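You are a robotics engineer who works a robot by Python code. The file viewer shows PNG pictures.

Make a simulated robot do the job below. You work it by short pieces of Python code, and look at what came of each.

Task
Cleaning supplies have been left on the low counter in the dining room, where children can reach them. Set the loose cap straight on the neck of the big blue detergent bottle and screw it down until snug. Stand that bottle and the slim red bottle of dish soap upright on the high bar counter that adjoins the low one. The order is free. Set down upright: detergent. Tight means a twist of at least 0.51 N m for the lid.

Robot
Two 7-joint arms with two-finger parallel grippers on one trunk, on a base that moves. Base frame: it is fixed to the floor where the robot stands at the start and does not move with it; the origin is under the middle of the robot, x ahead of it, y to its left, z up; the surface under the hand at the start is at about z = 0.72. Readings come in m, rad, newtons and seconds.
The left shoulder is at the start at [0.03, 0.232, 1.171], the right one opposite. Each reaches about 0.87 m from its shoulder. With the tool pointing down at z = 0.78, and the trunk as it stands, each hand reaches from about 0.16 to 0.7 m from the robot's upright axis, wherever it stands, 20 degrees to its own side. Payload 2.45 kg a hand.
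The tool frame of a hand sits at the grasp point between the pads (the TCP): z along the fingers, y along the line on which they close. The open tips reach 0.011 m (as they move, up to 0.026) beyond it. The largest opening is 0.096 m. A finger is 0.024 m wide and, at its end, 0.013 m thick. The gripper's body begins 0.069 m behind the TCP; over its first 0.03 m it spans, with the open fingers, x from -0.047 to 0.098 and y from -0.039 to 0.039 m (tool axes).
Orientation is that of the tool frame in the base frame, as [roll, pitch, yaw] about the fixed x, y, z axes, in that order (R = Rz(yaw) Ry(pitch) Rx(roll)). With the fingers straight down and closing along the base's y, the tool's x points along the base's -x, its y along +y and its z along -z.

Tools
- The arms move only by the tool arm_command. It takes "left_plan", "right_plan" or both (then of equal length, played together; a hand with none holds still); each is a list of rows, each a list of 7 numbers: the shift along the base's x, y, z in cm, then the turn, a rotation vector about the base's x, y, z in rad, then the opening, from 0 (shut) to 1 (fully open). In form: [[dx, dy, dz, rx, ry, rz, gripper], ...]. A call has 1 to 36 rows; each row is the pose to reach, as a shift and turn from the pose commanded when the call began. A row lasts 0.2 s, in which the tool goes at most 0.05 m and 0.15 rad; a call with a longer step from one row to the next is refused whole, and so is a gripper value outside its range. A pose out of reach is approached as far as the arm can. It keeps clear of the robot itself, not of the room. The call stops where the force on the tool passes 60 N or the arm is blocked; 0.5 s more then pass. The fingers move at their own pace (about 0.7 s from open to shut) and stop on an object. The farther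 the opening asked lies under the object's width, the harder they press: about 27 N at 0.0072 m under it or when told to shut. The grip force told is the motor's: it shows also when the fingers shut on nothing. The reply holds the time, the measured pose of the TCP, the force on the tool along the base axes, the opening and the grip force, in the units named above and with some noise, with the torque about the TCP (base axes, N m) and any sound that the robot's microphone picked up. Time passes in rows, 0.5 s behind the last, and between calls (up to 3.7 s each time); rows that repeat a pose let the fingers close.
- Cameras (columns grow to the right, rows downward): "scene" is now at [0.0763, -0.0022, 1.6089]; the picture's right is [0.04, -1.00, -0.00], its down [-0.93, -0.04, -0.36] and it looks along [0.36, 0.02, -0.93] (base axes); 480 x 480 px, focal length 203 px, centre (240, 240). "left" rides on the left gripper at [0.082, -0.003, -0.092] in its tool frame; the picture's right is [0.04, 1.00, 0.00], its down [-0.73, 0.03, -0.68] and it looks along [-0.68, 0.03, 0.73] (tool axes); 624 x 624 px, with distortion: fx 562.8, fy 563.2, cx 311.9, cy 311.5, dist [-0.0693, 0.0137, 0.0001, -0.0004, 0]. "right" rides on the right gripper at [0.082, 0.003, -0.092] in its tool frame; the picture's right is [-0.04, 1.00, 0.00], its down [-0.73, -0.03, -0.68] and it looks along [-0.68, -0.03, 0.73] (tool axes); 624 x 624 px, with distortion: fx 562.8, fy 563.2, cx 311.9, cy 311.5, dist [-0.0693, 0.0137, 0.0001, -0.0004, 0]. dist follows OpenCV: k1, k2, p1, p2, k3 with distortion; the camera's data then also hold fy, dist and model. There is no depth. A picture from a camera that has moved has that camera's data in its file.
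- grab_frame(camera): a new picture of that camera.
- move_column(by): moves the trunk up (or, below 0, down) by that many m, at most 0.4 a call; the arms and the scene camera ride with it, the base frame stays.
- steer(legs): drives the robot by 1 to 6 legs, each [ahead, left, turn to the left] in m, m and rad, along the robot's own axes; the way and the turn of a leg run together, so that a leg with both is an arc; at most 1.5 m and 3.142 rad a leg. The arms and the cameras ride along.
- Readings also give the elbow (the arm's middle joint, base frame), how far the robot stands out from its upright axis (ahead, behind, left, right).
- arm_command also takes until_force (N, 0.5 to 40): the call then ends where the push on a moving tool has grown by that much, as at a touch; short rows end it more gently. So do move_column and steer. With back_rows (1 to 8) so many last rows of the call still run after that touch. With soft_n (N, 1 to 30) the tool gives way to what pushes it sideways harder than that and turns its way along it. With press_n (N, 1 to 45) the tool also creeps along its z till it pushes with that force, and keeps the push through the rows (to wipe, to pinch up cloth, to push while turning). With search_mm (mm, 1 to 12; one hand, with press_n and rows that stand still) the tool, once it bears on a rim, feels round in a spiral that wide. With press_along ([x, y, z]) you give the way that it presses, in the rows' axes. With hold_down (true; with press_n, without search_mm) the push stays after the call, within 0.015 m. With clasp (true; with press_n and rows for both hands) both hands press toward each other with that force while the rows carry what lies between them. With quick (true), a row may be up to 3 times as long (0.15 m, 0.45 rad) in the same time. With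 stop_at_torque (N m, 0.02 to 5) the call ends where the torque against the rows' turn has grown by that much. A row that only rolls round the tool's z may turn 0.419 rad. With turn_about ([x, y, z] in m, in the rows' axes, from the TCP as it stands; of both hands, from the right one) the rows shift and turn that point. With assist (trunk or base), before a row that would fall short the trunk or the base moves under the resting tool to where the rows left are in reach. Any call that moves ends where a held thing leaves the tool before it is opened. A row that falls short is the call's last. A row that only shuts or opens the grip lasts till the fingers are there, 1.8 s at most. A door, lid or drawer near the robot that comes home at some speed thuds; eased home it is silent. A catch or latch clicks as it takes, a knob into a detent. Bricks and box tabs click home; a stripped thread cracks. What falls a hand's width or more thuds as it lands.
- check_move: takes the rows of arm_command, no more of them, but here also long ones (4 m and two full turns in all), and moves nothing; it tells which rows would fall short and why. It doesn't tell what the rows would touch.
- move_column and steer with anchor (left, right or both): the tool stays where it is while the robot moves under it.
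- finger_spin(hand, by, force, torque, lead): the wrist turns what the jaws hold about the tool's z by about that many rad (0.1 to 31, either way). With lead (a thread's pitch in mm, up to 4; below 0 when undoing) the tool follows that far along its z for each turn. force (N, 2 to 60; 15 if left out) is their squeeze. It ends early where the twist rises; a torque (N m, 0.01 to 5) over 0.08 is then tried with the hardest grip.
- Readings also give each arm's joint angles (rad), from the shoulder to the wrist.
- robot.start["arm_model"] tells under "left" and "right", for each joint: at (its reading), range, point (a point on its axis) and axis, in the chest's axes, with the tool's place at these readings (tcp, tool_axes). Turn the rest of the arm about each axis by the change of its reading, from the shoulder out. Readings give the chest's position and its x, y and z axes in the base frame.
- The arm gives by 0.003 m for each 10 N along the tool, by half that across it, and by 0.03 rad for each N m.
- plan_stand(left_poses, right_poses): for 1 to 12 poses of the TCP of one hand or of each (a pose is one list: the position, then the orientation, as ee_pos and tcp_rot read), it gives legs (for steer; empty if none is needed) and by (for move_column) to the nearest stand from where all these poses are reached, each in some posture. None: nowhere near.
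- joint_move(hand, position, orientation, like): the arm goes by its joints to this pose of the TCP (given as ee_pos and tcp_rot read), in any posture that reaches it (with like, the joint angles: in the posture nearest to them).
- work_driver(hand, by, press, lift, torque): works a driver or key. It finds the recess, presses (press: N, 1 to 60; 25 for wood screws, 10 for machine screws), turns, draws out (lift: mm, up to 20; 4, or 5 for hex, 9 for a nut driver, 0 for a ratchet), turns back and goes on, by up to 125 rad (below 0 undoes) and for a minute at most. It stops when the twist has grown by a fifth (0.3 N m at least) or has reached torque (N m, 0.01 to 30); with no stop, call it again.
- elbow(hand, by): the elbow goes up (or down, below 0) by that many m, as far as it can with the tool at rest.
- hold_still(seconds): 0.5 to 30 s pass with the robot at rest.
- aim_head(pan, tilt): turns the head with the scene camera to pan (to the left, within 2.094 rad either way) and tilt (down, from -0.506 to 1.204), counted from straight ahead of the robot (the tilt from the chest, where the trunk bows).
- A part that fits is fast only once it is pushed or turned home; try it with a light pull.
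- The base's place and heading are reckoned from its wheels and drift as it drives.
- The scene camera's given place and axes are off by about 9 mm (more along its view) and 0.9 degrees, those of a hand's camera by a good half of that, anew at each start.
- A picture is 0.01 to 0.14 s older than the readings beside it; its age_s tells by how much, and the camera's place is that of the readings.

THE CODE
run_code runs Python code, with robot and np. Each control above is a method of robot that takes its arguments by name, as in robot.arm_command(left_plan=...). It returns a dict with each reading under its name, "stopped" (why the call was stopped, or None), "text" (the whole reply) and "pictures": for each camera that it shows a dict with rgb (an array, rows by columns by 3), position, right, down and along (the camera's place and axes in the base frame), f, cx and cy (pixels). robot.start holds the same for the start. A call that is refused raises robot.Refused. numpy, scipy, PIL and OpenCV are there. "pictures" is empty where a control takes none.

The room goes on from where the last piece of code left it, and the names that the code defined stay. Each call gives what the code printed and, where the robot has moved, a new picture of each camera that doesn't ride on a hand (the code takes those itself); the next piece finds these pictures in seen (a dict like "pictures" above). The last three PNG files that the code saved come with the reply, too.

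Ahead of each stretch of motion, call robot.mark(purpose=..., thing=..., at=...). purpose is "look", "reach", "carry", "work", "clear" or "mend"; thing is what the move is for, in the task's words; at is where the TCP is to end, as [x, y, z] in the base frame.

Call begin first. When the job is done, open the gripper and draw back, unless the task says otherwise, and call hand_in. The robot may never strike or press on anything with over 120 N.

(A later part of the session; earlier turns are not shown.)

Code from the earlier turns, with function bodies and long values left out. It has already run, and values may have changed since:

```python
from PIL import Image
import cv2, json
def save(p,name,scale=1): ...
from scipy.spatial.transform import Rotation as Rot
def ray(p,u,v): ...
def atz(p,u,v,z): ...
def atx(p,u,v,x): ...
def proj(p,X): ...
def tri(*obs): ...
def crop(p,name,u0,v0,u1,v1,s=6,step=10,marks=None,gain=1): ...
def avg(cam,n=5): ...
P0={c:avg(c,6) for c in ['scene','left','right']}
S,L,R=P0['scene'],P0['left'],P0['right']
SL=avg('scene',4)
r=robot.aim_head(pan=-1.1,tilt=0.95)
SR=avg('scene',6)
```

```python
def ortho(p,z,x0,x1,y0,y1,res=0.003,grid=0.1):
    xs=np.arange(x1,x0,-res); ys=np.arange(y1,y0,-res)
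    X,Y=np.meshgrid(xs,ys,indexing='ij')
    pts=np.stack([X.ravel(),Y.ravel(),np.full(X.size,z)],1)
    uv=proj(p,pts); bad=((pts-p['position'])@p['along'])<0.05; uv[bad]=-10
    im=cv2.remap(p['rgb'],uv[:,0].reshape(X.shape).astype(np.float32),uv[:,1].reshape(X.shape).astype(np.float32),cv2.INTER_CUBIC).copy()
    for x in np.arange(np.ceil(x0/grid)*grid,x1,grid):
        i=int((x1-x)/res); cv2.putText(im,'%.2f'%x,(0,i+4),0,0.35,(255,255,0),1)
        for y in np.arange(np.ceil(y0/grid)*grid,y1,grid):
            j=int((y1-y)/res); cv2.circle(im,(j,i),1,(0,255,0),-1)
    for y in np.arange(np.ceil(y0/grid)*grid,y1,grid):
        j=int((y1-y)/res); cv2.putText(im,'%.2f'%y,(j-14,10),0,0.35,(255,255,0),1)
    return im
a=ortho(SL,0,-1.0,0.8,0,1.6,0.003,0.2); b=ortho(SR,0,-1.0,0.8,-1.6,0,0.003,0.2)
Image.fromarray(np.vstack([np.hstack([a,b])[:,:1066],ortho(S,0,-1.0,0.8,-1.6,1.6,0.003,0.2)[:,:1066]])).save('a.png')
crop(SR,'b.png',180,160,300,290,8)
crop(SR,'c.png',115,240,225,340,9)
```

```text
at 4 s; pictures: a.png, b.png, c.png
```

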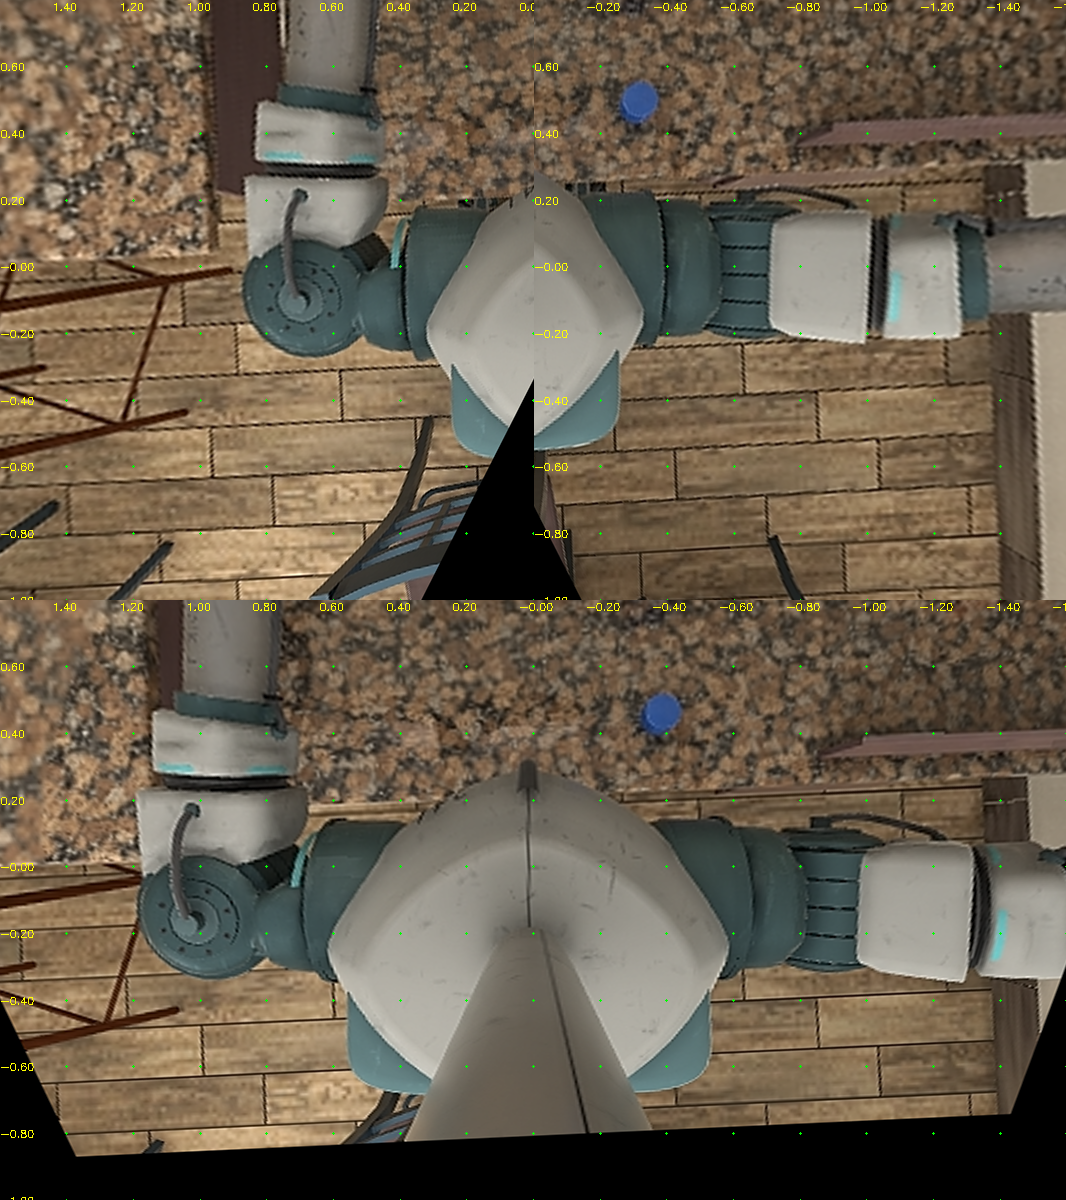

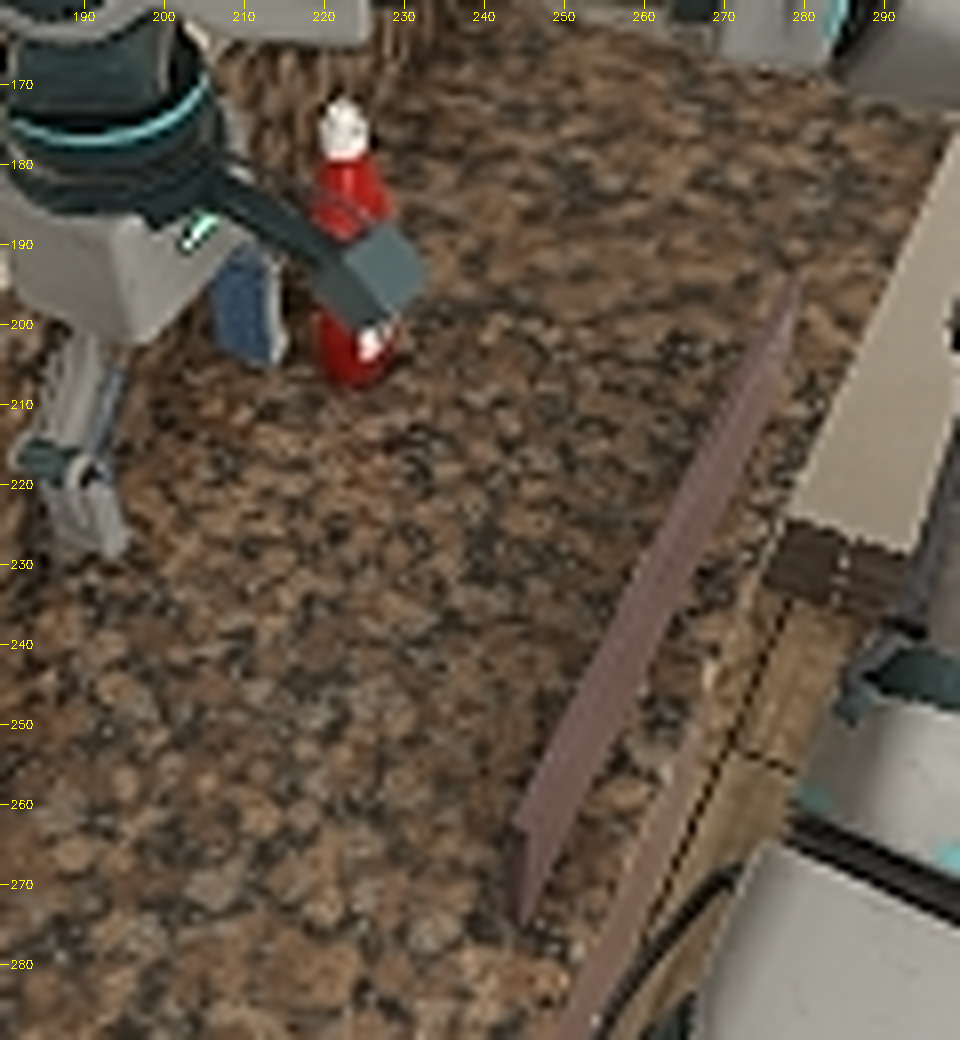

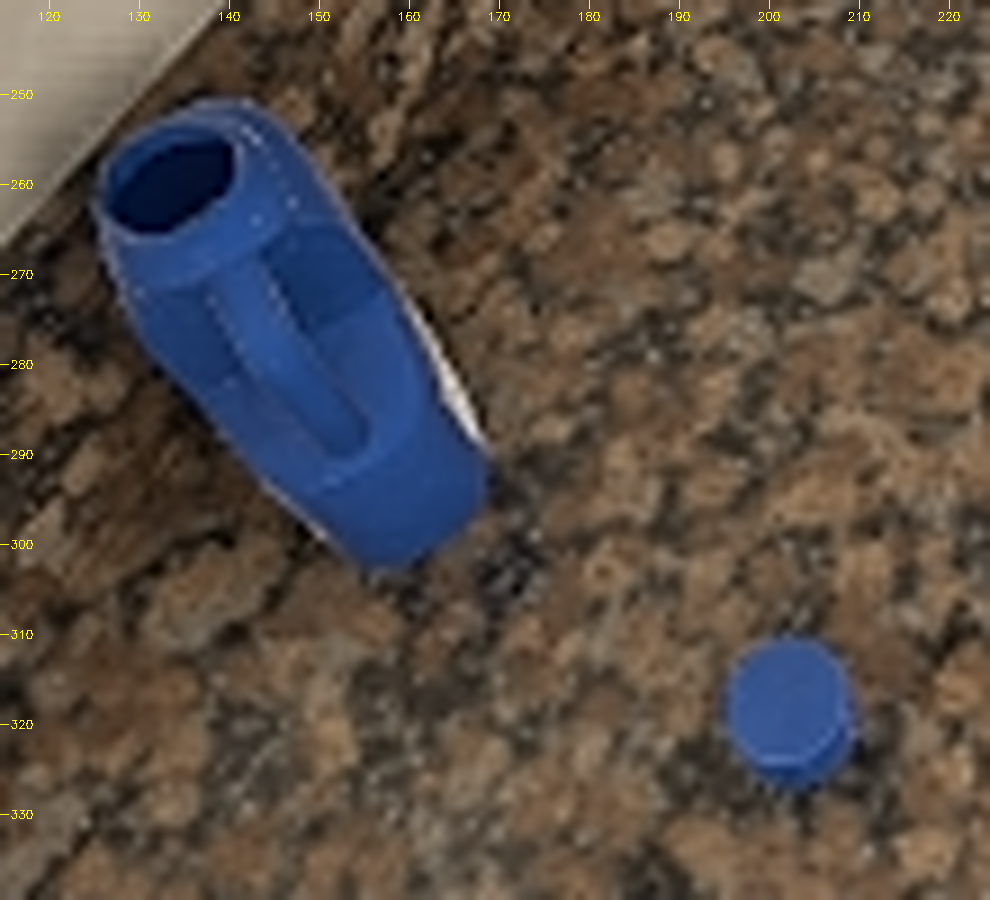

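```python
from scipy.optimize import least_squares
def rect(p,org,e1,e2,n1,n2,res):
    A,B=np.meshgrid(np.arange(n1)*res,np.arange(n2)*res,indexing='ij')
    pts=org+A.reshape(-1,1)*e1+B.reshape(-1,1)*e2
    uv=proj(p,pts); D=(pts-p['position']); z=D@p['along']
    bad=(z<0.03)
    if 'dist' in p: bad|=(np.linalg.norm(D,axis=1)>z*1.45)
    uv[bad]=-10
    mu=uv[:,0].reshape(n1,n2).astype(np.float32); mv=uv[:,1].reshape(n1,n2).astype(np.float32)
    rgb=p['rgb'].astype(np.float32)
    g=rgb.mean(2)
    sm=cv2.GaussianBlur(rgb,(0,0),3 if 'dist' in p else 1)
    ok=((sm[...,2]<sm[...,0]+8)).astype(np.float32)
    im=cv2.remap(g,mu,mv,cv2.INTER_LINEAR); m=cv2.remap(ok,mu,mv,cv2.INTER_LINEAR)>0.99
    return im,m
def match_plane(pa,pb,org,e1,e2,l1,l2,res=0.001,half=20,srch=20,blur=1.0,thr=0.8,stride=None):
    org,e1,e2=map(lambda a:np.array(a,float),(org,e1,e2))
    n1,n2=int(l1/res),int(l2/res)
    a,ma=rect(pa,org,e1,e2,n1,n2,res); b,mb=rect(pb,org,e1,e2,n1,n2,res)
    a=cv2.GaussianBlur(a,(0,0),blur); b=cv2.GaussianBlur(b,(0,0),blur)
    out=[]; H=half+srch; stride=stride or half
    for i in range(H,n1-H,stride):
        for j in range(H,n2-H,stride):
            if ma[i-half:i+half+1,j-half:j+half+1].mean()<0.98: continue
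            t=a[i-half:i+half+1,j-half:j+half+1]
            if t.std()<5: continue
            gy,gx=np.gradient(t); ev=np.linalg.eigvalsh([[np.mean(gx*gx),np.mean(gx*gy)],[np.mean(gx*gy),np.mean(gy*gy)]])
            if ev[0]<0.25*ev[1]: continue
            c=cv2.matchTemplate(b[i-H:i+H+1,j-H:j+H+1],t,cv2.TM_CCOEFF_NORMED)
            _,mx,_,(x,y)=cv2.minMaxLoc(c)
            if mx<thr or x in(0,2*srch) or y in(0,2*srch): continue
            ii,jj=i+y-srch,j+x-srch
            if mb[ii-half:ii+half+1,jj-half:jj+half+1].mean()<0.98: continue
            dx=0.5*(c[y,x-1]-c[y,x+1])/(c[y,x-1]-2*mx+c[y,x+1]); dy=0.5*(c[y-1,x]-c[y+1,x])/(c[y-1,x]-2*mx+c[y+1,x])
            Xa=org+i*res*e1+j*res*e2; Xb=org+(ii+dy)*res*e1+(jj+dx)*res*e2
            out.append((proj(pa,Xa)[0],proj(pb,Xb)[0],Xa,Xb,mx))
    return out
for nm,p in dict(S=S,SL=SL,SR=SR).items(): p['cam']='scene'
L['cam']='left';R['cam']='right'
M=[]
for na,nb in [('L','R'),('L','S'),('R','S'),('L','SR'),('R','SR'),('S','SR'),('S','SL'),('SL','SR'),('L','SL')]:
    pa,pb=eval(na),eval(nb)
    hand=(na,nb)==('L','R')
    m=match_plane(pa,pb,[0.12,-1.1,0.72],[1,0,0],[0,1,0],0.56,1.55,res=0.001 if hand else 0.002,half=15 if hand else 16,srch=16,blur=1.5,thr=0.75)
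    if m:
        d=np.array([x[3]-x[2] for x in m]); print(na,nb,len(m),np.median(d,0).round(4),d.std(0).round(4))
        M.append((pa,pb,'low',m))
for z in (0.9,0.95,1.0,1.05):
    m=match_plane(S,SL,[0.0,0.4,z],[1,0,0],[0,1,0],0.62,0.55,res=0.002,half=16,srch=16,blur=1.5,thr=0.75)
    if m:
        d=np.array([x[3]-x[2] for x in m]); print(z,len(m),np.median(d,0).round(4),d.std(0).round(4))
    if z==0.95: M.append((S,SL,'bar',m))
```

```text
L R 24 [-0.0007  0.008   0.    ] [0.0017 0.0012 0.    ]
L S 33 [0.0018 0.0182 0.    ] [0.0011 0.0005 0.    ]
R S 77 [0.0002 0.0111 0.    ] [0.0011 0.0009 0.    ]
L SR 32 [0.0136 0.02   0.    ] [0.0012 0.001  0.    ]
R SR 79 [0.0126 0.0105 0.    ] [0.0009 0.0005 0.    ]
S SR 457 [0.0113 0.0006 0.    ] [0.0013 0.0016 0.    ]
S SL 170 [-0.0058 -0.0136  0.    ] [0.0009 0.0005 0.    ]
SL SR 148 [0.0161 0.0155 0.    ] [0.0011 0.0006 0.    ]
L SL 33 [-0.0038  0.0049  0.    ] [0.0018 0.0006 0.    ]
0.9 134 [-0.0075 -0.0282  0.    ] [0.0021 0.0016 0.    ]
0.95 158 [-0.0085 -0.0202  0.    ] [0.0021 0.0019 0.    ]
1.0 147 [-0.0089 -0.0114  0.    ] [0.0017 0.0015 0.    ]
1.05 128 [-0.0092 -0.0028  0.    ] [0.0012 0.0011 0.    ]
at 4 s; pictures: none, as the robot has not moved
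```

```python
def pair(p,name,boxes,s=5,step=20,gain=1.3,marks=None):
    ims=[]
    for b in boxes:
        crop(p,'/tmp/t.png',*b,s,step,marks,gain); ims.append(np.array(Image.open('/tmp/t.png')))
    Image.fromarray(np.hstack(ims)).save(name)
pair(R,'a.png',[(0,220,130,510),(494,220,624,510)],4)
pair(L,'b.png',[(0,220,130,510),(494,220,624,510)],4)
CAL={c:np.zeros(6) for c in['scene','left','right']}
def cor(p,cal=None,extra=None):
    c=(cal or CAL)[p['cam']]
    if extra is not None: c=c+extra
    B=np.stack([p['right'],p['down'],p['along']],1)
    U,_,Vt=np.linalg.svd(B);B=U@Vt
    q=dict(p); q['position']=p['position']+B@c[:3]
    B2=B@Rot.from_rotvec(c[3:]).as_matrix()
    q['right'],q['down'],q['along']=B2.T
    return q
def rays(p,uv):
    uv=np.array(uv,float).reshape(-1,2)
    if 'dist' in p:
        K=np.array([[p['f'],0,p['cx']],[0,p.get('fy',p['f']),p['cy']],[0,0,1]])
        xy=cv2.undistortPoints(uv.reshape(-1,1,2),K,np.array(p['dist'],float)).reshape(-1,2)
    else: xy=(uv-[p['cx'],p['cy']])/p['f']
    d=p['along']+xy[:,:1]*p['right']+xy[:,1:]*p['down']
    return d/np.linalg.norm(d,axis=1)[:,None]
def onz(p,uv,z):
    d=rays(p,uv); return p['position']+d*((z-p['position'][2])/d[:,2])[:,None]
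def ba(M):
    MM=[(pa,pb,pl,np.array([x[0] for x in m]),np.array([x[1] for x in m])) for pa,pb,pl,m in M]
    def f(x):
        cal=dict(scene=x[:6],left=x[6:12],right=x[12:18]); zs=dict(low=x[18],bar=x[19])
        r=[x[:3]/0.006,x[3:6]/0.009,x[6:9]/0.003,x[9:12]/0.005,x[12:15]/0.003,x[15:18]/0.005,[(x[18]-0.72)/0.004]]
        for pa,pb,pl,ua,ub in MM:
            e=(onz(cor(pa,cal),ua,zs[pl])-onz(cor(pb,cal),ub,zs[pl]))[:,:2]
            r.append(e.ravel()/0.001*min(1,np.sqrt(20/len(ua))))
        return np.concatenate(r)
    s=least_squares(f,np.r_[np.zeros(18),0.72,1.0],loss='soft_l1',x_scale=0.005)
    sd=np.sqrt(np.diag(np.linalg.inv(s.jac.T@s.jac)))
    return s.x,sd,s.cost
np.set_printoptions(precision=4,suppress=True,linewidth=150)
x,sd,c=ba(M); print(x[:18].reshape(3,6),x[18:],'\n',sd[:18].reshape(3,6),sd[18:],c)
CAL=dict(scene=x[:6],left=x[6:12],right=x[12:18])
```

```text
[[ 0.0041  0.0028  0.0079  0.0047  0.0094  0.0041]
 [ 0.0001  0.0006  0.0024 -0.0019  0.0091 -0.0003]
 [ 0.0016 -0.0004  0.0012 -0.0019 -0.0039  0.0098]] [0.7265 0.9634] 
 [[0.0004 0.0005 0.0006 0.0005 0.0004 0.0004]
 [0.0016 0.002  0.0024 0.0036 0.0025 0.0013]
 [0.0019 0.0018 0.0021 0.0029 0.0019 0.0009]] [0.0041 0.0037] 47.110981009176825
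at 4 s; pictures: a.png, t.png, b.png
```

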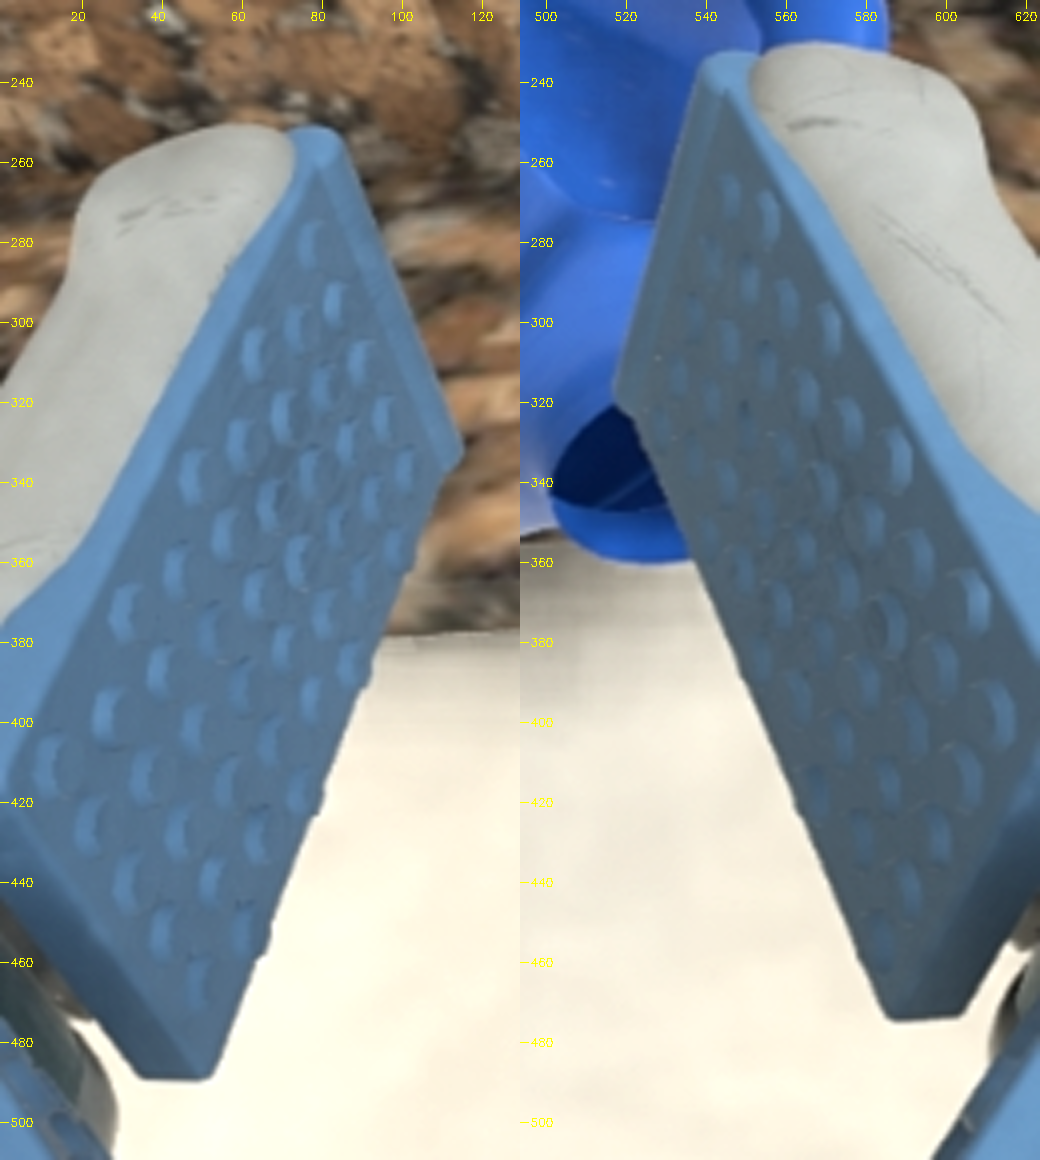

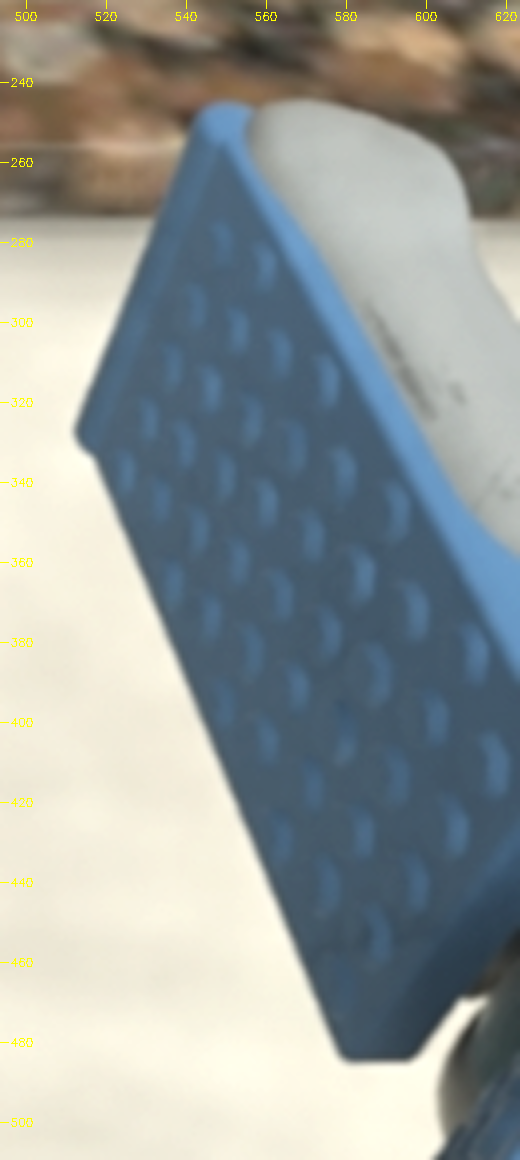

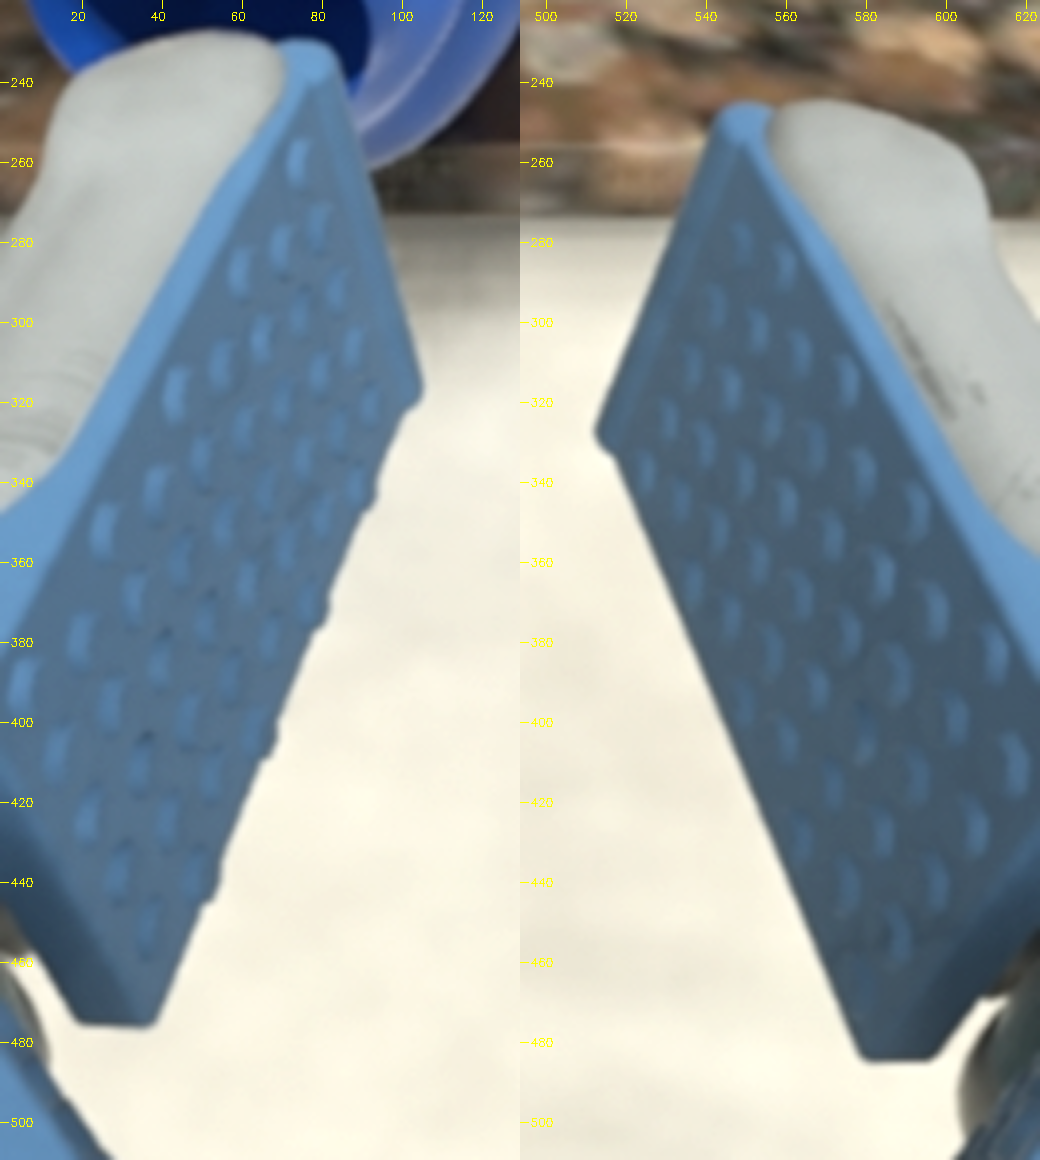

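```python
def RM(rpy): return Rot.from_euler('xyz',rpy).as_matrix()
st=robot.start
for h,p in(('left',L),('right',R)):
    p['tp']=np.array(st[h+'_ee_pos']); p['tR']=RM(st[h+'_tcp_rot']); p['w']=st[h+'_width']
    print(h,p['tR'].T@(p['position']-p['tp']),[p['tR'].T@p[k] for k in('right','down','along')])
FP={'right':[((79.5,261.5),(544.5,242.5)),((115.3,332),(517,316)),((52,489.3),(586,474.7))],
    'left':[((77.5,240),(548.5,255)),((105.3,316.5),(512.3,327)),((38,476.3),(579.3,485))]}
def ba(M,zlow=(0.72,0.004)):
    MM=[(pa,pb,pl,np.array([x[0] for x in m]),np.array([x[1] for x in m])) for pa,pb,pl,m in M]
    def f(x,show=False):
        cal=dict(scene=x[:6],left=x[6:12],right=x[12:18]); zs=dict(low=x[18],bar=x[19])
        r=[x[:3]/0.006,x[3:6]/0.009,x[6:9]/0.003,x[9:12]/0.005,x[12:15]/0.003,x[15:18]/0.005,[(x[18]-zlow[0])/zlow[1]]]
        F=x[20:29].reshape(3,3)
        r.append([(F[0,0]+F[1,0]+0.0005)/0.0007,(F[1,0]-F[2,0])/0.001,F[0,1]/0.0004,F[1,1]/0.0004,(F[2,1])/0.0006,(F[0,2]-F[1,2]+0.0007)/0.0007,(F[1,2]-0.0105)/0.001])
        for h,p in(('left',L),('right',R)):
            q=cor(p,cal)
            for k in range(3):
                for s,uv in zip((-1,1),FP[h][k]):
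                    X=p['tp']+p['tR']@[F[k,0],s*(p['w']/2+F[k,1]),F[k,2]]
                    r.append((proj(q,X)[0]-uv)/1.0)
                    if show: print(h,k,s,r[-1])
        for pa,pb,pl,ua,ub in MM:
            e=(onz(cor(pa,cal),ua,zs[pl])-onz(cor(pb,cal),ub,zs[pl]))[:,:2]
            r.append(e.ravel()/0.001*min(1,np.sqrt(20/len(ua))))
            if show: print(pa['cam'],pb['cam'],len(ua),np.median(e,0),e.std(0))
        return np.concatenate(r)
    s=least_squares(f,np.r_[np.zeros(18),0.72,1.0,0.011,0,0.01,-0.011,0,0.01,-0.012,0,-0.03],loss='soft_l1',x_scale=0.005)
    sd=np.sqrt(np.diag(np.linalg.inv(s.jac.T@s.jac))); f(s.x,True)
    return s.x,sd,s.cost
x,sd,c=ba(M); print(x[:18].reshape(3,6),x[18:],'\n',sd[:18].reshape(3,6),sd[18:],c)
CAL=dict(scene=x[:6],left=x[6:12],right=x[12:18])
Sc,Lc,Rc,SLc,SRc=map(cor,(S,L,R,SL,SR))
print('neck',tri((Sc,307,182.7),(Lc,48,217),(Rc,537,337),(SRc,133.3,259.5)))
print('cap',tri((Sc,290.8,268),(SRc,202,317.3)))
```

```text
left [ 0.0837 -0.0047 -0.0909] [array([0.0414, 0.9991, 0.002 ]), array([-0.7323,  0.0316, -0.6802]), array([-0.6797,  0.0268,  0.733 ])]
right [ 0.0826  0.004  -0.0935] [array([-0.0379,  0.9992,  0.0015]), array([-0.7347, -0.0268, -0.6778]), array([-0.6773, -0.0269,  0.7353])]
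left 0 -1 [ 0.1673 -0.4552]
left 0 1 [0.3201 1.3475]
left 1 -1 [ 0.2813 -1.3316]
left 1 1 [0.4035 0.764 ]
left 2 -1 [-0.6783 -1.0083]
left 2 1 [-0.091   1.4135]
right 0 -1 [ 0.5651 -0.4724]
right 0 1 [-0.165   0.0002]
right 1 -1 [ 0.0932 -0.6238]
right 1 1 [0.0515 0.8649]
right 2 -1 [0.2443 0.1079]
right 2 1 [-0.6385 -0.0908]
left right 24 [-0.0001  0.0001] [0.0003 0.0009]
left scene 33 [-0. -0.] [0.0008 0.0004]
right scene 77 [ 0.0001 -0.0002] [0.0003 0.0002]
left scene 32 [0.0001 0.0001] [0.0008 0.0003]
right scene 79 [-0.0001  0.0002] [0.0004 0.0003]
scene scene 457 [-0.0001 -0.0001] [0.0007 0.0005]
scene scene 170 [ 0.0002 -0.0001] [0.0004 0.0005]
scene scene 148 [ 0.0002 -0.    ] [0.0003 0.0004]
left scene 33 [-0.0001  0.    ] [0.0008 0.0003]
scene scene 158 [-0.0001  0.    ] [0.0002 0.0003]
[[ 0.0042  0.0026  0.0085  0.0045  0.0093  0.004 ]
 [-0.0001  0.0014  0.0045 -0.0004  0.0083  0.0001]
 [-0.0003 -0.0016  0.0042 -0.0026 -0.0036  0.01  ]] [ 0.722   0.9599  0.011   0.0009  0.0047 -0.0113 -0.      0.0059 -0.0099  0.0008 -0.0368] 
 [[0.0004 0.0005 0.0004 0.0005 0.0004 0.0004]
 [0.0002 0.001  0.0009 0.0018 0.0009 0.0008]
 [0.0002 0.001  0.0009 0.0016 0.0014 0.0007]] [0.0019 0.0025 0.0005 0.0005 0.0014 0.0005 0.0003 0.0012 0.0015 0.0008 0.0013] 61.75248020976003
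neck (array([ 0.559 , -0.2424,  0.9745]), [0.0016, 0.0014, 0.0004, 0.0005])
cap (array([ 0.285 , -0.2165,  0.7599]), [0.0011, 0.0011])
at 4 s; pictures: none, as the robot has not moved
```

```python
X,e=tri((Lc,51,84),(Rc,472,210)); print(X,e)
X2=atz(Lc,165,140,X[2]); print(X2,np.linalg.norm(X2-X),np.degrees(np.arctan2(*(X2-X)[1::-1])))
X3=atz(Rc,538,236,X[2]); print(X3,np.degrees(np.arctan2(*(X3-X)[1::-1])))
print('handle foot',tri((Lc,131,33),(Rc,548,164),(SRc,153.5,290.5)))
for uv in [(495,100.5),(480,104),(468,113),(512,103),(526,113),(450,133),(430,162),(415,187),(408,205)]: print(uv,atz(Rc,*uv,0.728))
def bluemask(p):
    a=p['rgb'].astype(float); return (a[...,2]-a[...,1]>28)&(a[...,2]>1.55*a[...,1])
Image.fromarray(np.hstack([bluemask(L),bluemask(R)]).astype(np.uint8)*255).save('a.png')
```

```text
[ 0.5215 -0.2718  0.8576] [0.0003, 0.0003]
[ 0.5628 -0.1941  0.8576] 0.08797801632085768 62.04115230630034
[ 0.5517 -0.2083  0.8576] 64.59832649975549
handle foot (array([ 0.4888, -0.2083,  0.8436]), [0.0035, 0.0011, 0.0042])
(495, 100.5) [ 0.4802 -0.2264  0.728 ]
(480, 104) [ 0.4832 -0.2408  0.728 ]
(468, 113) [ 0.4921 -0.2516  0.728 ]
(512, 103) [ 0.4833 -0.209   0.728 ]
(526, 113) [ 0.4941 -0.193   0.728 ]
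(450, 133) [ 0.5128 -0.2673  0.728 ]
(430, 162) [ 0.5447 -0.2849  0.728 ]
(415, 187) [ 0.5742 -0.2987  0.728 ]
(408, 205) [ 0.5968 -0.3049  0.728 ]
at 4 s; pictures: a.png
```

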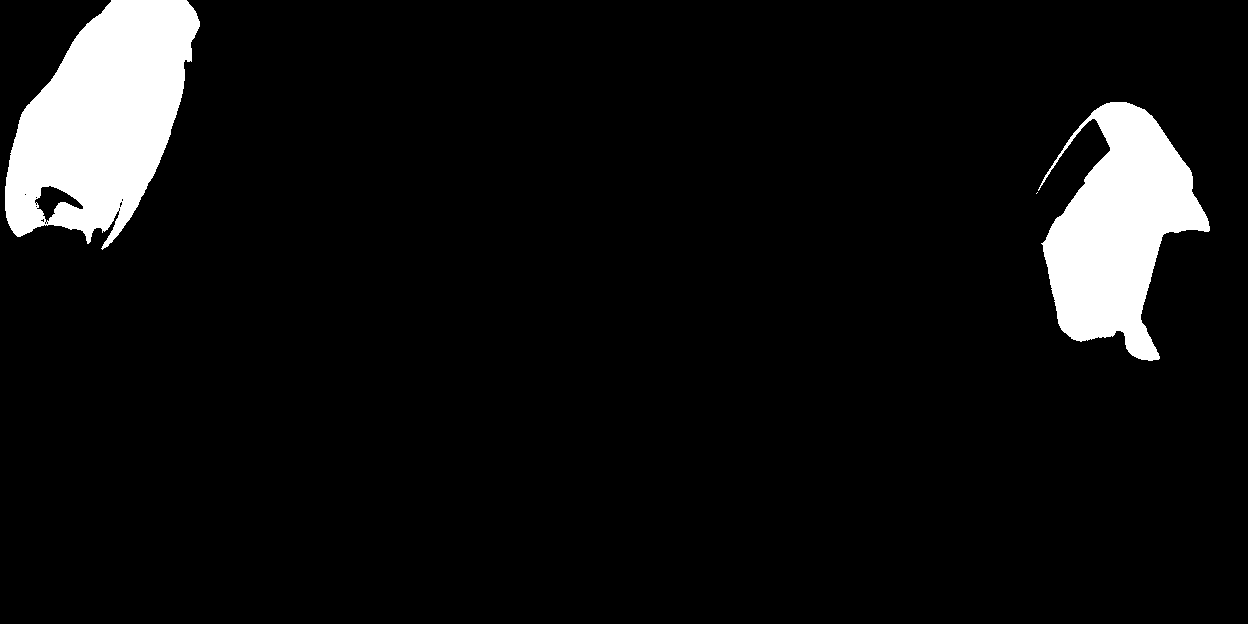

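```python
def edge_refine(p,uv,n,feat,rng=4):
    from scipy.ndimage import map_coordinates
    t=np.arange(-rng,rng+.01,0.1); n=np.array(n,float)/np.linalg.norm(n)
    pts=np.array(uv)+t[:,None]*n
    g=np.abs(np.gradient(map_coordinates(feat,[pts[:,1],pts[:,0]],order=1)))
    w=np.clip(g-0.5*g.max(),0,None); return np.array(uv)+n*(w@t/w.sum())
def bfeat(p): a=p['rgb'].astype(float); return a[...,2]-a[...,0]
from scipy.spatial import ConvexHull
def body(x,z0=0.726,z1=0.885):
    cx,cy,yaw,a,b,n=x
    t=np.linspace(0,2*np.pi,200,endpoint=False)
    u=a*np.sign(np.cos(t))*np.abs(np.cos(t))**(2/n); v=b*np.sign(np.sin(t))*np.abs(np.sin(t))**(2/n)
    xy=np.stack([cx+u*np.cos(yaw)-v*np.sin(yaw),cy+u*np.sin(yaw)+v*np.cos(yaw)],1)
    return np.vstack([np.c_[xy,np.full(len(t),z)] for z in(z0,z1)])
def hulld(uv,pts):
    h=ConvexHull(uv); return (pts@h.equations[:,:2].T+h.equations[:,2]).max(1)
eR=[(495,100.5),(480,104),(468,113),(512,103),(526,113),(450,133),(440,146),(430,162),(540,131),(550,147),(412,228),(416,248),(420,265),(425,286)]
eL=[(108,2),(101,10),(190,4),(198,14),(202,28),(199,48),(170,128),(160,152),(152,174)]
eR=np.array([edge_refine(R,e,np.array(e)-[490,190],bfeat(R)) for e in eR]); eL=np.array([edge_refine(L,e,np.array(e)-[130,50 if e[1]<60 else e[1]-10],bfeat(L)) for e in eL])
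def f(x):
    B=body(x); return np.r_[hulld(proj(Rc,B),eR),hulld(proj(Lc,B),eL)]
s=least_squares(f,[0.558,-0.242,-0.47,0.08,0.045,2.7],x_scale=[.01,.01,.1,.01,.01,1]); print(s.x,s.fun.round(1)); BX=s.x
crop(L,'a.png',0,0,240,300,4,20,marks=proj(Lc,body(BX)),gain=1.3)
crop(R,'b.png',384,80,624,380,4,20,marks=proj(Rc,body(BX)),gain=1.3)
# proximal pads
def tool_pt(p,u,v,axis,val):
    o,d=ray(p,u,v); o=p['tR'].T@(o-p['tp']); d=p['tR'].T@d; return o+d*(val-o[axis])/d[axis]
for uv in [(10,485),(60,560),(105,622),(527,618),(575,545)]: print(uv,tool_pt(Rc,*uv,0,-0.010))
print('red top',tri((Sc,465,201),(SRc,222,172)), 'base',atz(SRc,224,207.5,0.724),atz(Sc,413.5,222,0.724),atz(Sc,421,227.5,0.724))
for xx in(0.54,0.55,0.56): print(atx(SRc,222,171.5,xx),atx(SRc,222.3,179,xx),atx(Sc,460,203.5,xx))
print('board',tri((Sc,368,284),(SRc,245.7,263.5)),atz(SRc,245,275,0.722),atz(Sc,352,288.5,0.722),atx(SRc,280,193,0.245))
print('bar',atz(SLc,193,293,0.96),atz(SLc,311,237,0.96),atz(Sc,10,318,0.96),atz(Sc,80,318,0.96),atz(Sc,10,166,0.96),atz(Sc,122,165,0.96))
print('low back',atz(Lc,400,153,0.722),atz(Lc,180,150,0.722),atz(Rc,200,252,0.722))
```

```text
[ 0.563  -0.2428 -0.4225  0.0845  0.044   3.2257] [-0.9 -1.4 -1.   0.1 -0.3 -0.5  0.2  0.9  0.7  0.8 -1.   0.5 -0.4  0.8  0.7  0.6 -0.4  0.4  0.3 -1.3 -0.1  0.5 -0.1]
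(10, 485) [-0.01   -0.0572 -0.0358]
(60, 560) [-0.01   -0.0429 -0.0501]
(105, 622) [-0.01   -0.0326 -0.0599]
(527, 618) [-0.01    0.0317 -0.0605]
(575, 545) [-0.01    0.0425 -0.0496]
red top (array([ 0.552 , -0.888 ,  0.9207]), [0.0116, 0.0116]) base [ 0.5262 -0.8324  0.724 ] [ 0.5442 -0.8306  0.724 ] [ 0.5161 -0.8584  0.724 ]
[ 0.54   -0.8629  0.9573] [ 0.54   -0.8601  0.9113] [ 0.54   -0.8727  0.9016]
[ 0.55   -0.8789  0.9438] [ 0.55   -0.876   0.8969] [ 0.55   -0.8914  0.8865]
[ 0.56   -0.8948  0.9304] [ 0.56   -0.8919  0.8824] [ 0.56   -0.9101  0.8714]
board (array([ 0.2162, -0.4826,  0.8368]), [0.0007, 0.0007]) [ 0.2157 -0.4827  0.722 ] [ 0.2162 -0.4826  0.722 ] [ 0.245  -1.0188  0.8049]
bar [0.0685 0.4524 0.96  ] [0.6238 0.4688 0.96  ] [0.0553 0.666  0.96  ] [0.0628 0.4612 0.96  ] [0.6043 0.9156 0.96  ] [0.6269 0.4781 0.96  ]
low back [0.6342 0.0148 0.722 ] [ 0.6401 -0.2138  0.722 ] [ 0.6539 -0.5499  0.722 ]
at 4 s; pictures: a.png, b.png
```

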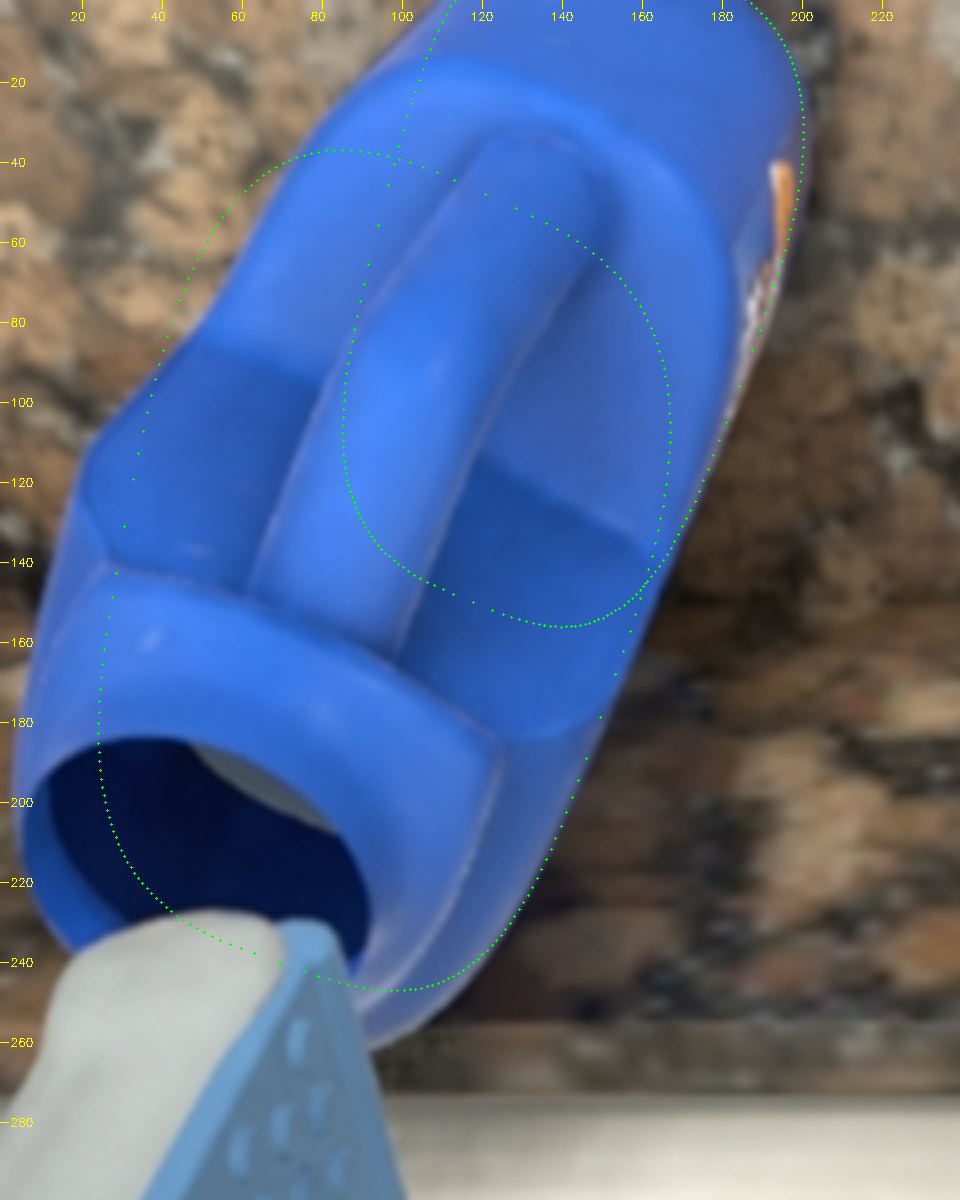

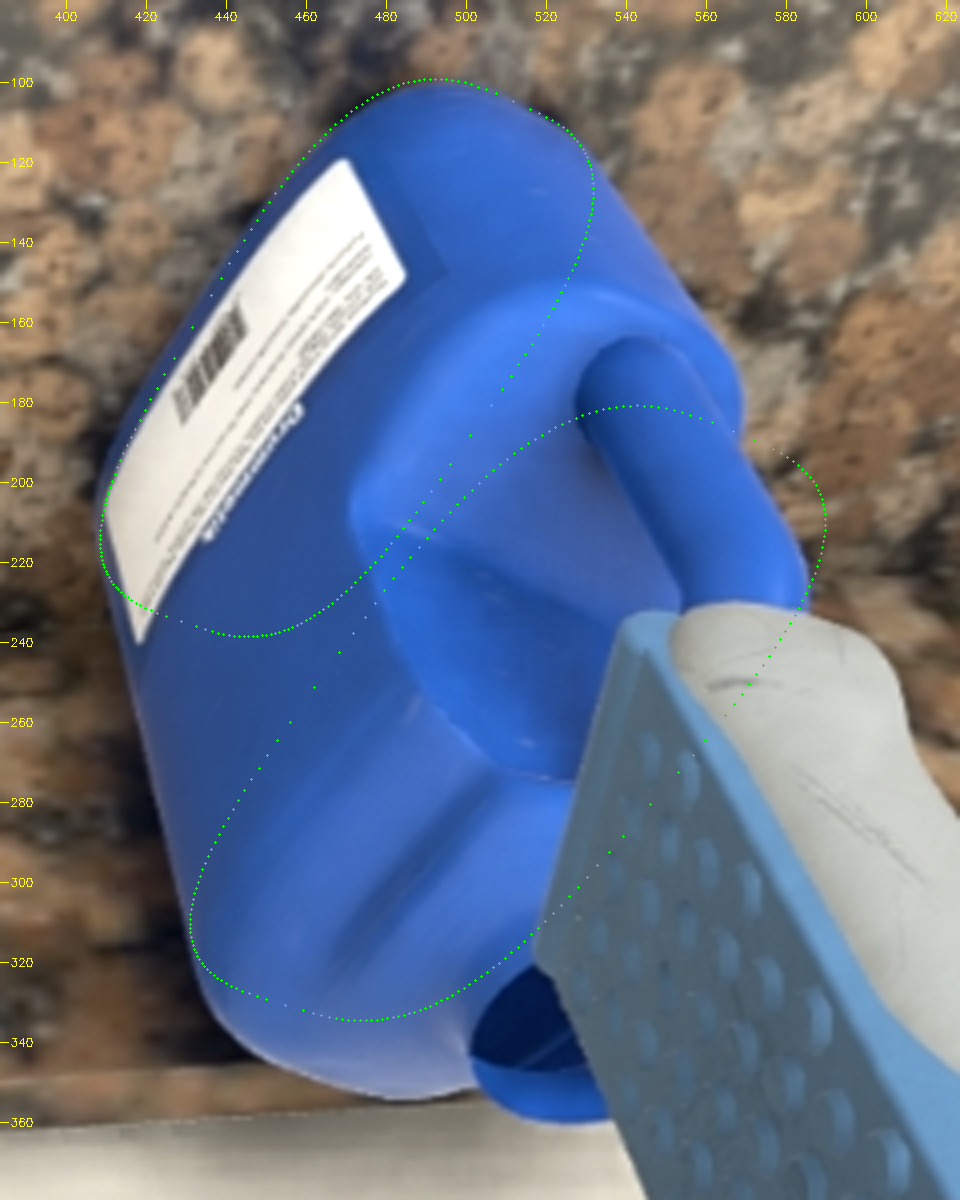

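```python
AM=robot.start['arm_model']
ST=r
def chest(s=None):
    s=s or ST; return np.array(s['chest position']),np.array(s['chest axes']).T
def fk(h,q,ch=None,pts=False):
    m=AM[h]; Rm=np.eye(3); t=np.zeros(3); P_=[]
    for i in range(7):
        a=np.array(m['axis'][i]); a=a/np.linalg.norm(a); p=np.array(m['point'][i])
        P_.append(Rm@p+t)
        Ri=Rot.from_rotvec(a*(q[i]-m['at'][i])).as_matrix()
        t=Rm@(p-Ri@p)+t; Rm=Rm@Ri
    cp,cR=ch or chest()
    pos=cp+cR@(Rm@m['tcp']+t); Rt=cR@Rm@np.array(m['tool_axes']).T
    if pts: return pos,Rt,np.array([cp+cR@p for p in P_])
    return pos,Rt
for h in('left','right'):
    p,Rt=fk(h,ST[h+'_joint angles']); print(p,ST[h+'_ee_pos'],Rot.from_matrix(Rt).as_euler('xyz'))
def ik(h,pos,Rt,q0,ch=None,w=0.003):
    lo,hi=np.array(AM[h]['range']).T; q0=np.clip(q0,lo+.02,hi-.02)
    def f(q):
        p,R_=fk(h,q,ch); return np.r_[p-pos,0.2*Rot.from_matrix(R_@Rt.T).as_rotvec(),w*(q-q0)]
    s=least_squares(f,q0,bounds=(lo+.01,hi-.01)); return s.x,np.linalg.norm(s.fun[:6])
def side(yaw,pitch=0,up=True):
    z=np.array([np.cos(yaw)*np.cos(pitch),np.sin(yaw)*np.cos(pitch),-np.sin(pitch)])
    y=np.array([np.sin(yaw),-np.cos(yaw),0])*(1 if up else -1)
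    return np.stack([np.cross(y,z),y,z],1)
def down(camyaw):
    x=np.array([np.cos(camyaw),np.sin(camyaw),0]); z=np.array([0,0,-1.]); return np.stack([x,np.cross(z,x),z],1)
from scipy.spatial.transform import Slerp
def follow(h,q,way,ch=None,n=8,show=True):
    p0,R0=fk(h,q,ch)
    for p1,R1 in way:
        sl=Slerp([0,1],Rot.from_matrix([R0,R1])); em=0
        for t in np.linspace(0,1,n+1)[1:]:
            q,e=ik(h,p0+(np.array(p1)-p0)*t,sl(t).as_matrix(),q,ch); em=max(em,e)
        p0,R0=np.array(p1),R1
        if show: print(h,p0,q.round(2),round(e,4),round(em,4),'elbow',fk(h,q,ch,True)[2][3])
    return q
BC=np.array([0.562,-0.243]); by=-0.43; bd=np.array([np.cos(by),np.sin(by),0])
G=np.r_[BC,0.835]-0.021*bd
qL=np.array(ST['left_joint angles']); qR=np.array(ST['right_joint angles'])
follow('left',qL,[(G-0.11*bd,side(by,0.1,False)),(G,side(by,0.1,False)),(G+[-0.05,0.1,0.28],side(by,0.1,False)),([0.45,0.65,1.08],side(0.7,0.1,False))])
follow('right',qR,[([0.285,-0.2165,0.86],down(np.pi)),([0.285,-0.2165,0.76],down(np.pi)),([0.4,-0.25,1.05],down(np.pi)),([0.56,-0.243,0.99],down(np.pi)),([0.45,-0.75,0.95],side(-1.0,0.5,False)),([0.55,-0.87,0.85],side(-1.0,0.4,False))])
```

```text
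[ 0.4402 -0.0862  1.1742] [0.4435, -0.0883, 1.1724] [ 3.1415  0.0028 -3.1399]
[ 0.3315 -0.3983  1.1818] [0.3354, -0.4018, 1.1778] [-3.1412  0.0034  3.1407]
left [ 0.4429 -0.1884  0.835 ] [ 1.25 -0.17 -2.22  1.56 -0.35 -1.5   2.11] 0.0 0.0 elbow [0.335  0.1508 1.0313]
left [ 0.5429 -0.2342  0.835 ] [ 1.24 -0.28 -2.18  1.12 -0.31 -1.15  2.17] 0.0 0.0 elbow [0.3239 0.112  1.0357]
left [ 0.4929 -0.1342  1.115 ] [ 1.81  0.14 -1.84  2.05  0.12 -1.43  1.86] 0.0 0.0 elbow [0.3694 0.2493 1.2284]
left [0.45 0.65 1.08] [ 2.04  1.83 -2.13  2.05 -0.09 -0.96  1.59] 0.0 0.0225 elbow [-0.0197  0.5705  1.1298]
right [ 0.285  -0.2165  0.86  ] [-0.97  2.44  0.49  2.47  1.27 -0.82  1.66] 0.0 0.0 elbow [ 0.2753 -0.4436  1.2892]
right [ 0.285  -0.2165  0.76  ] [-1.14  2.56  0.32  2.33  0.94 -0.57  1.86] 0.0261 0.0261 elbow [ 0.3113 -0.4147  1.2515]
right [ 0.4  -0.25  1.05] [-0.53  2.36  0.61  2.11  2.09 -1.16  0.88] 0.0 0.0 elbow [ 0.1917 -0.462   1.3704]
right [ 0.56  -0.243  0.99 ] [-1.03  2.56  0.85  1.47  2.05 -1.22  0.65] 0.0 0.0 elbow [ 0.3029 -0.4036  1.2934]
right [ 0.45 -0.75  0.95] [-0.64  1.54  0.37  1.61  0.35 -0.95  1.63] 0.0 0.0 elbow [ 0.0514 -0.5762  1.151 ]
right [ 0.55 -0.87  0.85] [-1.14  2.12 -0.    1.05  0.26 -0.37  2.61] 0.087 0.087 elbow [ 0.2066 -0.5264  1.2079]
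at 4 s; pictures: none, as the robot has not moved
```

```python
from scipy.interpolate import CubicSpline, PchipInterpolator
from scipy.spatial.transform import RotationSpline
CMD={}; GRIP={'left':1.0,'right':1.0}
def meas(h,s=None):
    s=s or ST; return np.array(s[h+'_ee_pos']),RM(s[h+'_tcp_rot'])
def sync(h): CMD[h]=meas(h)
for h in('left','right'): sync(h)
def curve(h,way,start=None):
    p0,R0=start or CMD[h]
    Ps=np.array([p0]+[w[0] for w in way],float); Rs=Rot.from_matrix([R0]+[w[1] for w in way])
    gs=[GRIP[h]]
    for w in way: gs.append(w[2] if len(w)>2 else gs[-1])
    d=np.maximum(np.linalg.norm(np.diff(Ps,axis=0),axis=1)/0.05,(Rs[1:]*Rs[:-1].inv()).magnitude()/0.15)+1e-6
    t=np.r_[0,np.cumsum(d)]; t/=t[-1]
    fp=PchipInterpolator(t,Ps); fr=PchipInterpolator(t,(Rs*Rs[0].inv()).as_rotvec())
    return lambda s:np.c_[(fp(s)-p0)*100,fr(s),np.interp(s,t,gs)]
def ease(n,k=3):
    v=np.minimum(1,np.minimum(np.arange(1,n+1),np.arange(n,0,-1))/k); return np.clip(np.cumsum(v)/v.sum(),0,1)
def steps(rows):
    a=np.vstack([np.zeros(7),rows]); Rr=Rot.from_rotvec(a[:,3:6])
    return np.linalg.norm(np.diff(a[:,:3],axis=0),axis=1).max()/100,(Rr[1:]*Rr[:-1].inv()).magnitude().max()
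def plan(v=0.04,w=0.13,nmin=2,**ways):
    cs={h:curve(h,wy) for h,wy in ways.items()}
    for n in range(nmin,37):
        out={h+'_plan':c(ease(n)) for h,c in cs.items()}
        if all(steps(r_)[0]<=v and steps(r_)[1]<=w for r_ in out.values()): return {k:r_.round(5).tolist() for k,r_ in out.items()}
    raise Exception('too long %s'%[steps(r_) for r_ in out.values()])
def brief(s,hs=('left','right')):
    print('t',s['clock'],'stopped:',s['stopped'])
    for h in hs: print(' ',h,s[h+'_ee_pos'],s[h+'_tcp_rot'],'F',s[h+'_contact_force'],'T',s[h+'_ft_torque'],'w',s[h+'_width'],s[h+'_grasp_force'],'\n    q',s[h+'_joint angles'],'el',s[h+'_elbow'])
    known=set(robot.start.keys())
    for l in s['text'].split('\n'):
        if l.split(':')[0] not in known or l.startswith(('chest pos','robot x')): print('  ',l)
def run(pl,**kw):
    global ST
    ST=robot.arm_command(**pl,**kw)
    for k,rows in pl.items():
        h=k[:-5]; e=np.array(rows[-1]); p,R_=CMD[h]
        CMD[h]=(p+e[:3]/100,Rot.from_rotvec(e[3:6]).as_matrix()@R_); GRIP[h]=e[6]
        if ST['stopped'] or 'press_n' in kw or 'soft_n' in kw or np.linalg.norm(meas(h)[0]-CMD[h][0])>0.012: sync(h); print('resync',h)
    brief(ST); return ST
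def pic(h,n=3):
    p=avg(h,n); p['cam']=h
    if h!='scene': p['tp'],p['tR']=meas(h); p['w']=ST[h+'_width']
    return p
CAP=np.array([0.285,-0.2165])
pl=plan(right=[([0.27,-0.25,0.98],down(np.pi)),(np.r_[CAP,0.85],down(np.pi)),(np.r_[CAP,0.755],down(np.pi))])
print(robot.check_move(**pl)['text'])
pl=plan(left=[([0.42,-0.08,0.98],side(by*0.7,0.5,False)),(G-0.11*bd,side(by,0.1,False)),(G,side(by,0.1,False))])
print(robot.check_move(**pl)['text'])
def pose(p,R_): return list(map(float,p))+list(map(float,Rot.from_matrix(R_).as_euler('xyz')))
RED=np.array([0.545,-0.868])
for yw,pt in[(-0.9,0.3),(-1.1,0.3),(-1.3,0.3),(-1.1,0.6)]:
    print(yw,pt,robot.plan_stand(right_poses=[pose(np.r_[RED,0.84],side(yw,pt,False))])['text'])
print(robot.plan_stand(right_poses=[pose([0.35,0.57,1.08],side(1.2,0.3,False))],left_poses=[pose([0.4,0.78,1.08],side(0.9,0.1,False))])['text'])
```

```text
right hand would fall short: row 7, 8, 9, 10, 11, 12, 13, 14, 15, 16 (row 7: joint 4 at its end (1 is at the shoulder); short by 0.029 m and 0.0 rad; another posture of the arm reaches the last pose; with assist the robot looks for a place from which the rows are in reach)
every row is in reach
-0.9 0.3 legs: [[0.0, -0.15, 0.0]]
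by: -0.1
-1.1 0.3 legs: [[0.0, -0.075, 0.0]]
by: -0.3
-1.3 0.3 legs: [[0.0, -0.075, 0.0]]
by: -0.3
-1.1 0.6 legs: [[0.0, -0.15, 0.0]]
by: -0.2
legs: [[0.0, 0.225, 0.0]]
by: 0.0
at 4 s; pictures: scene
```

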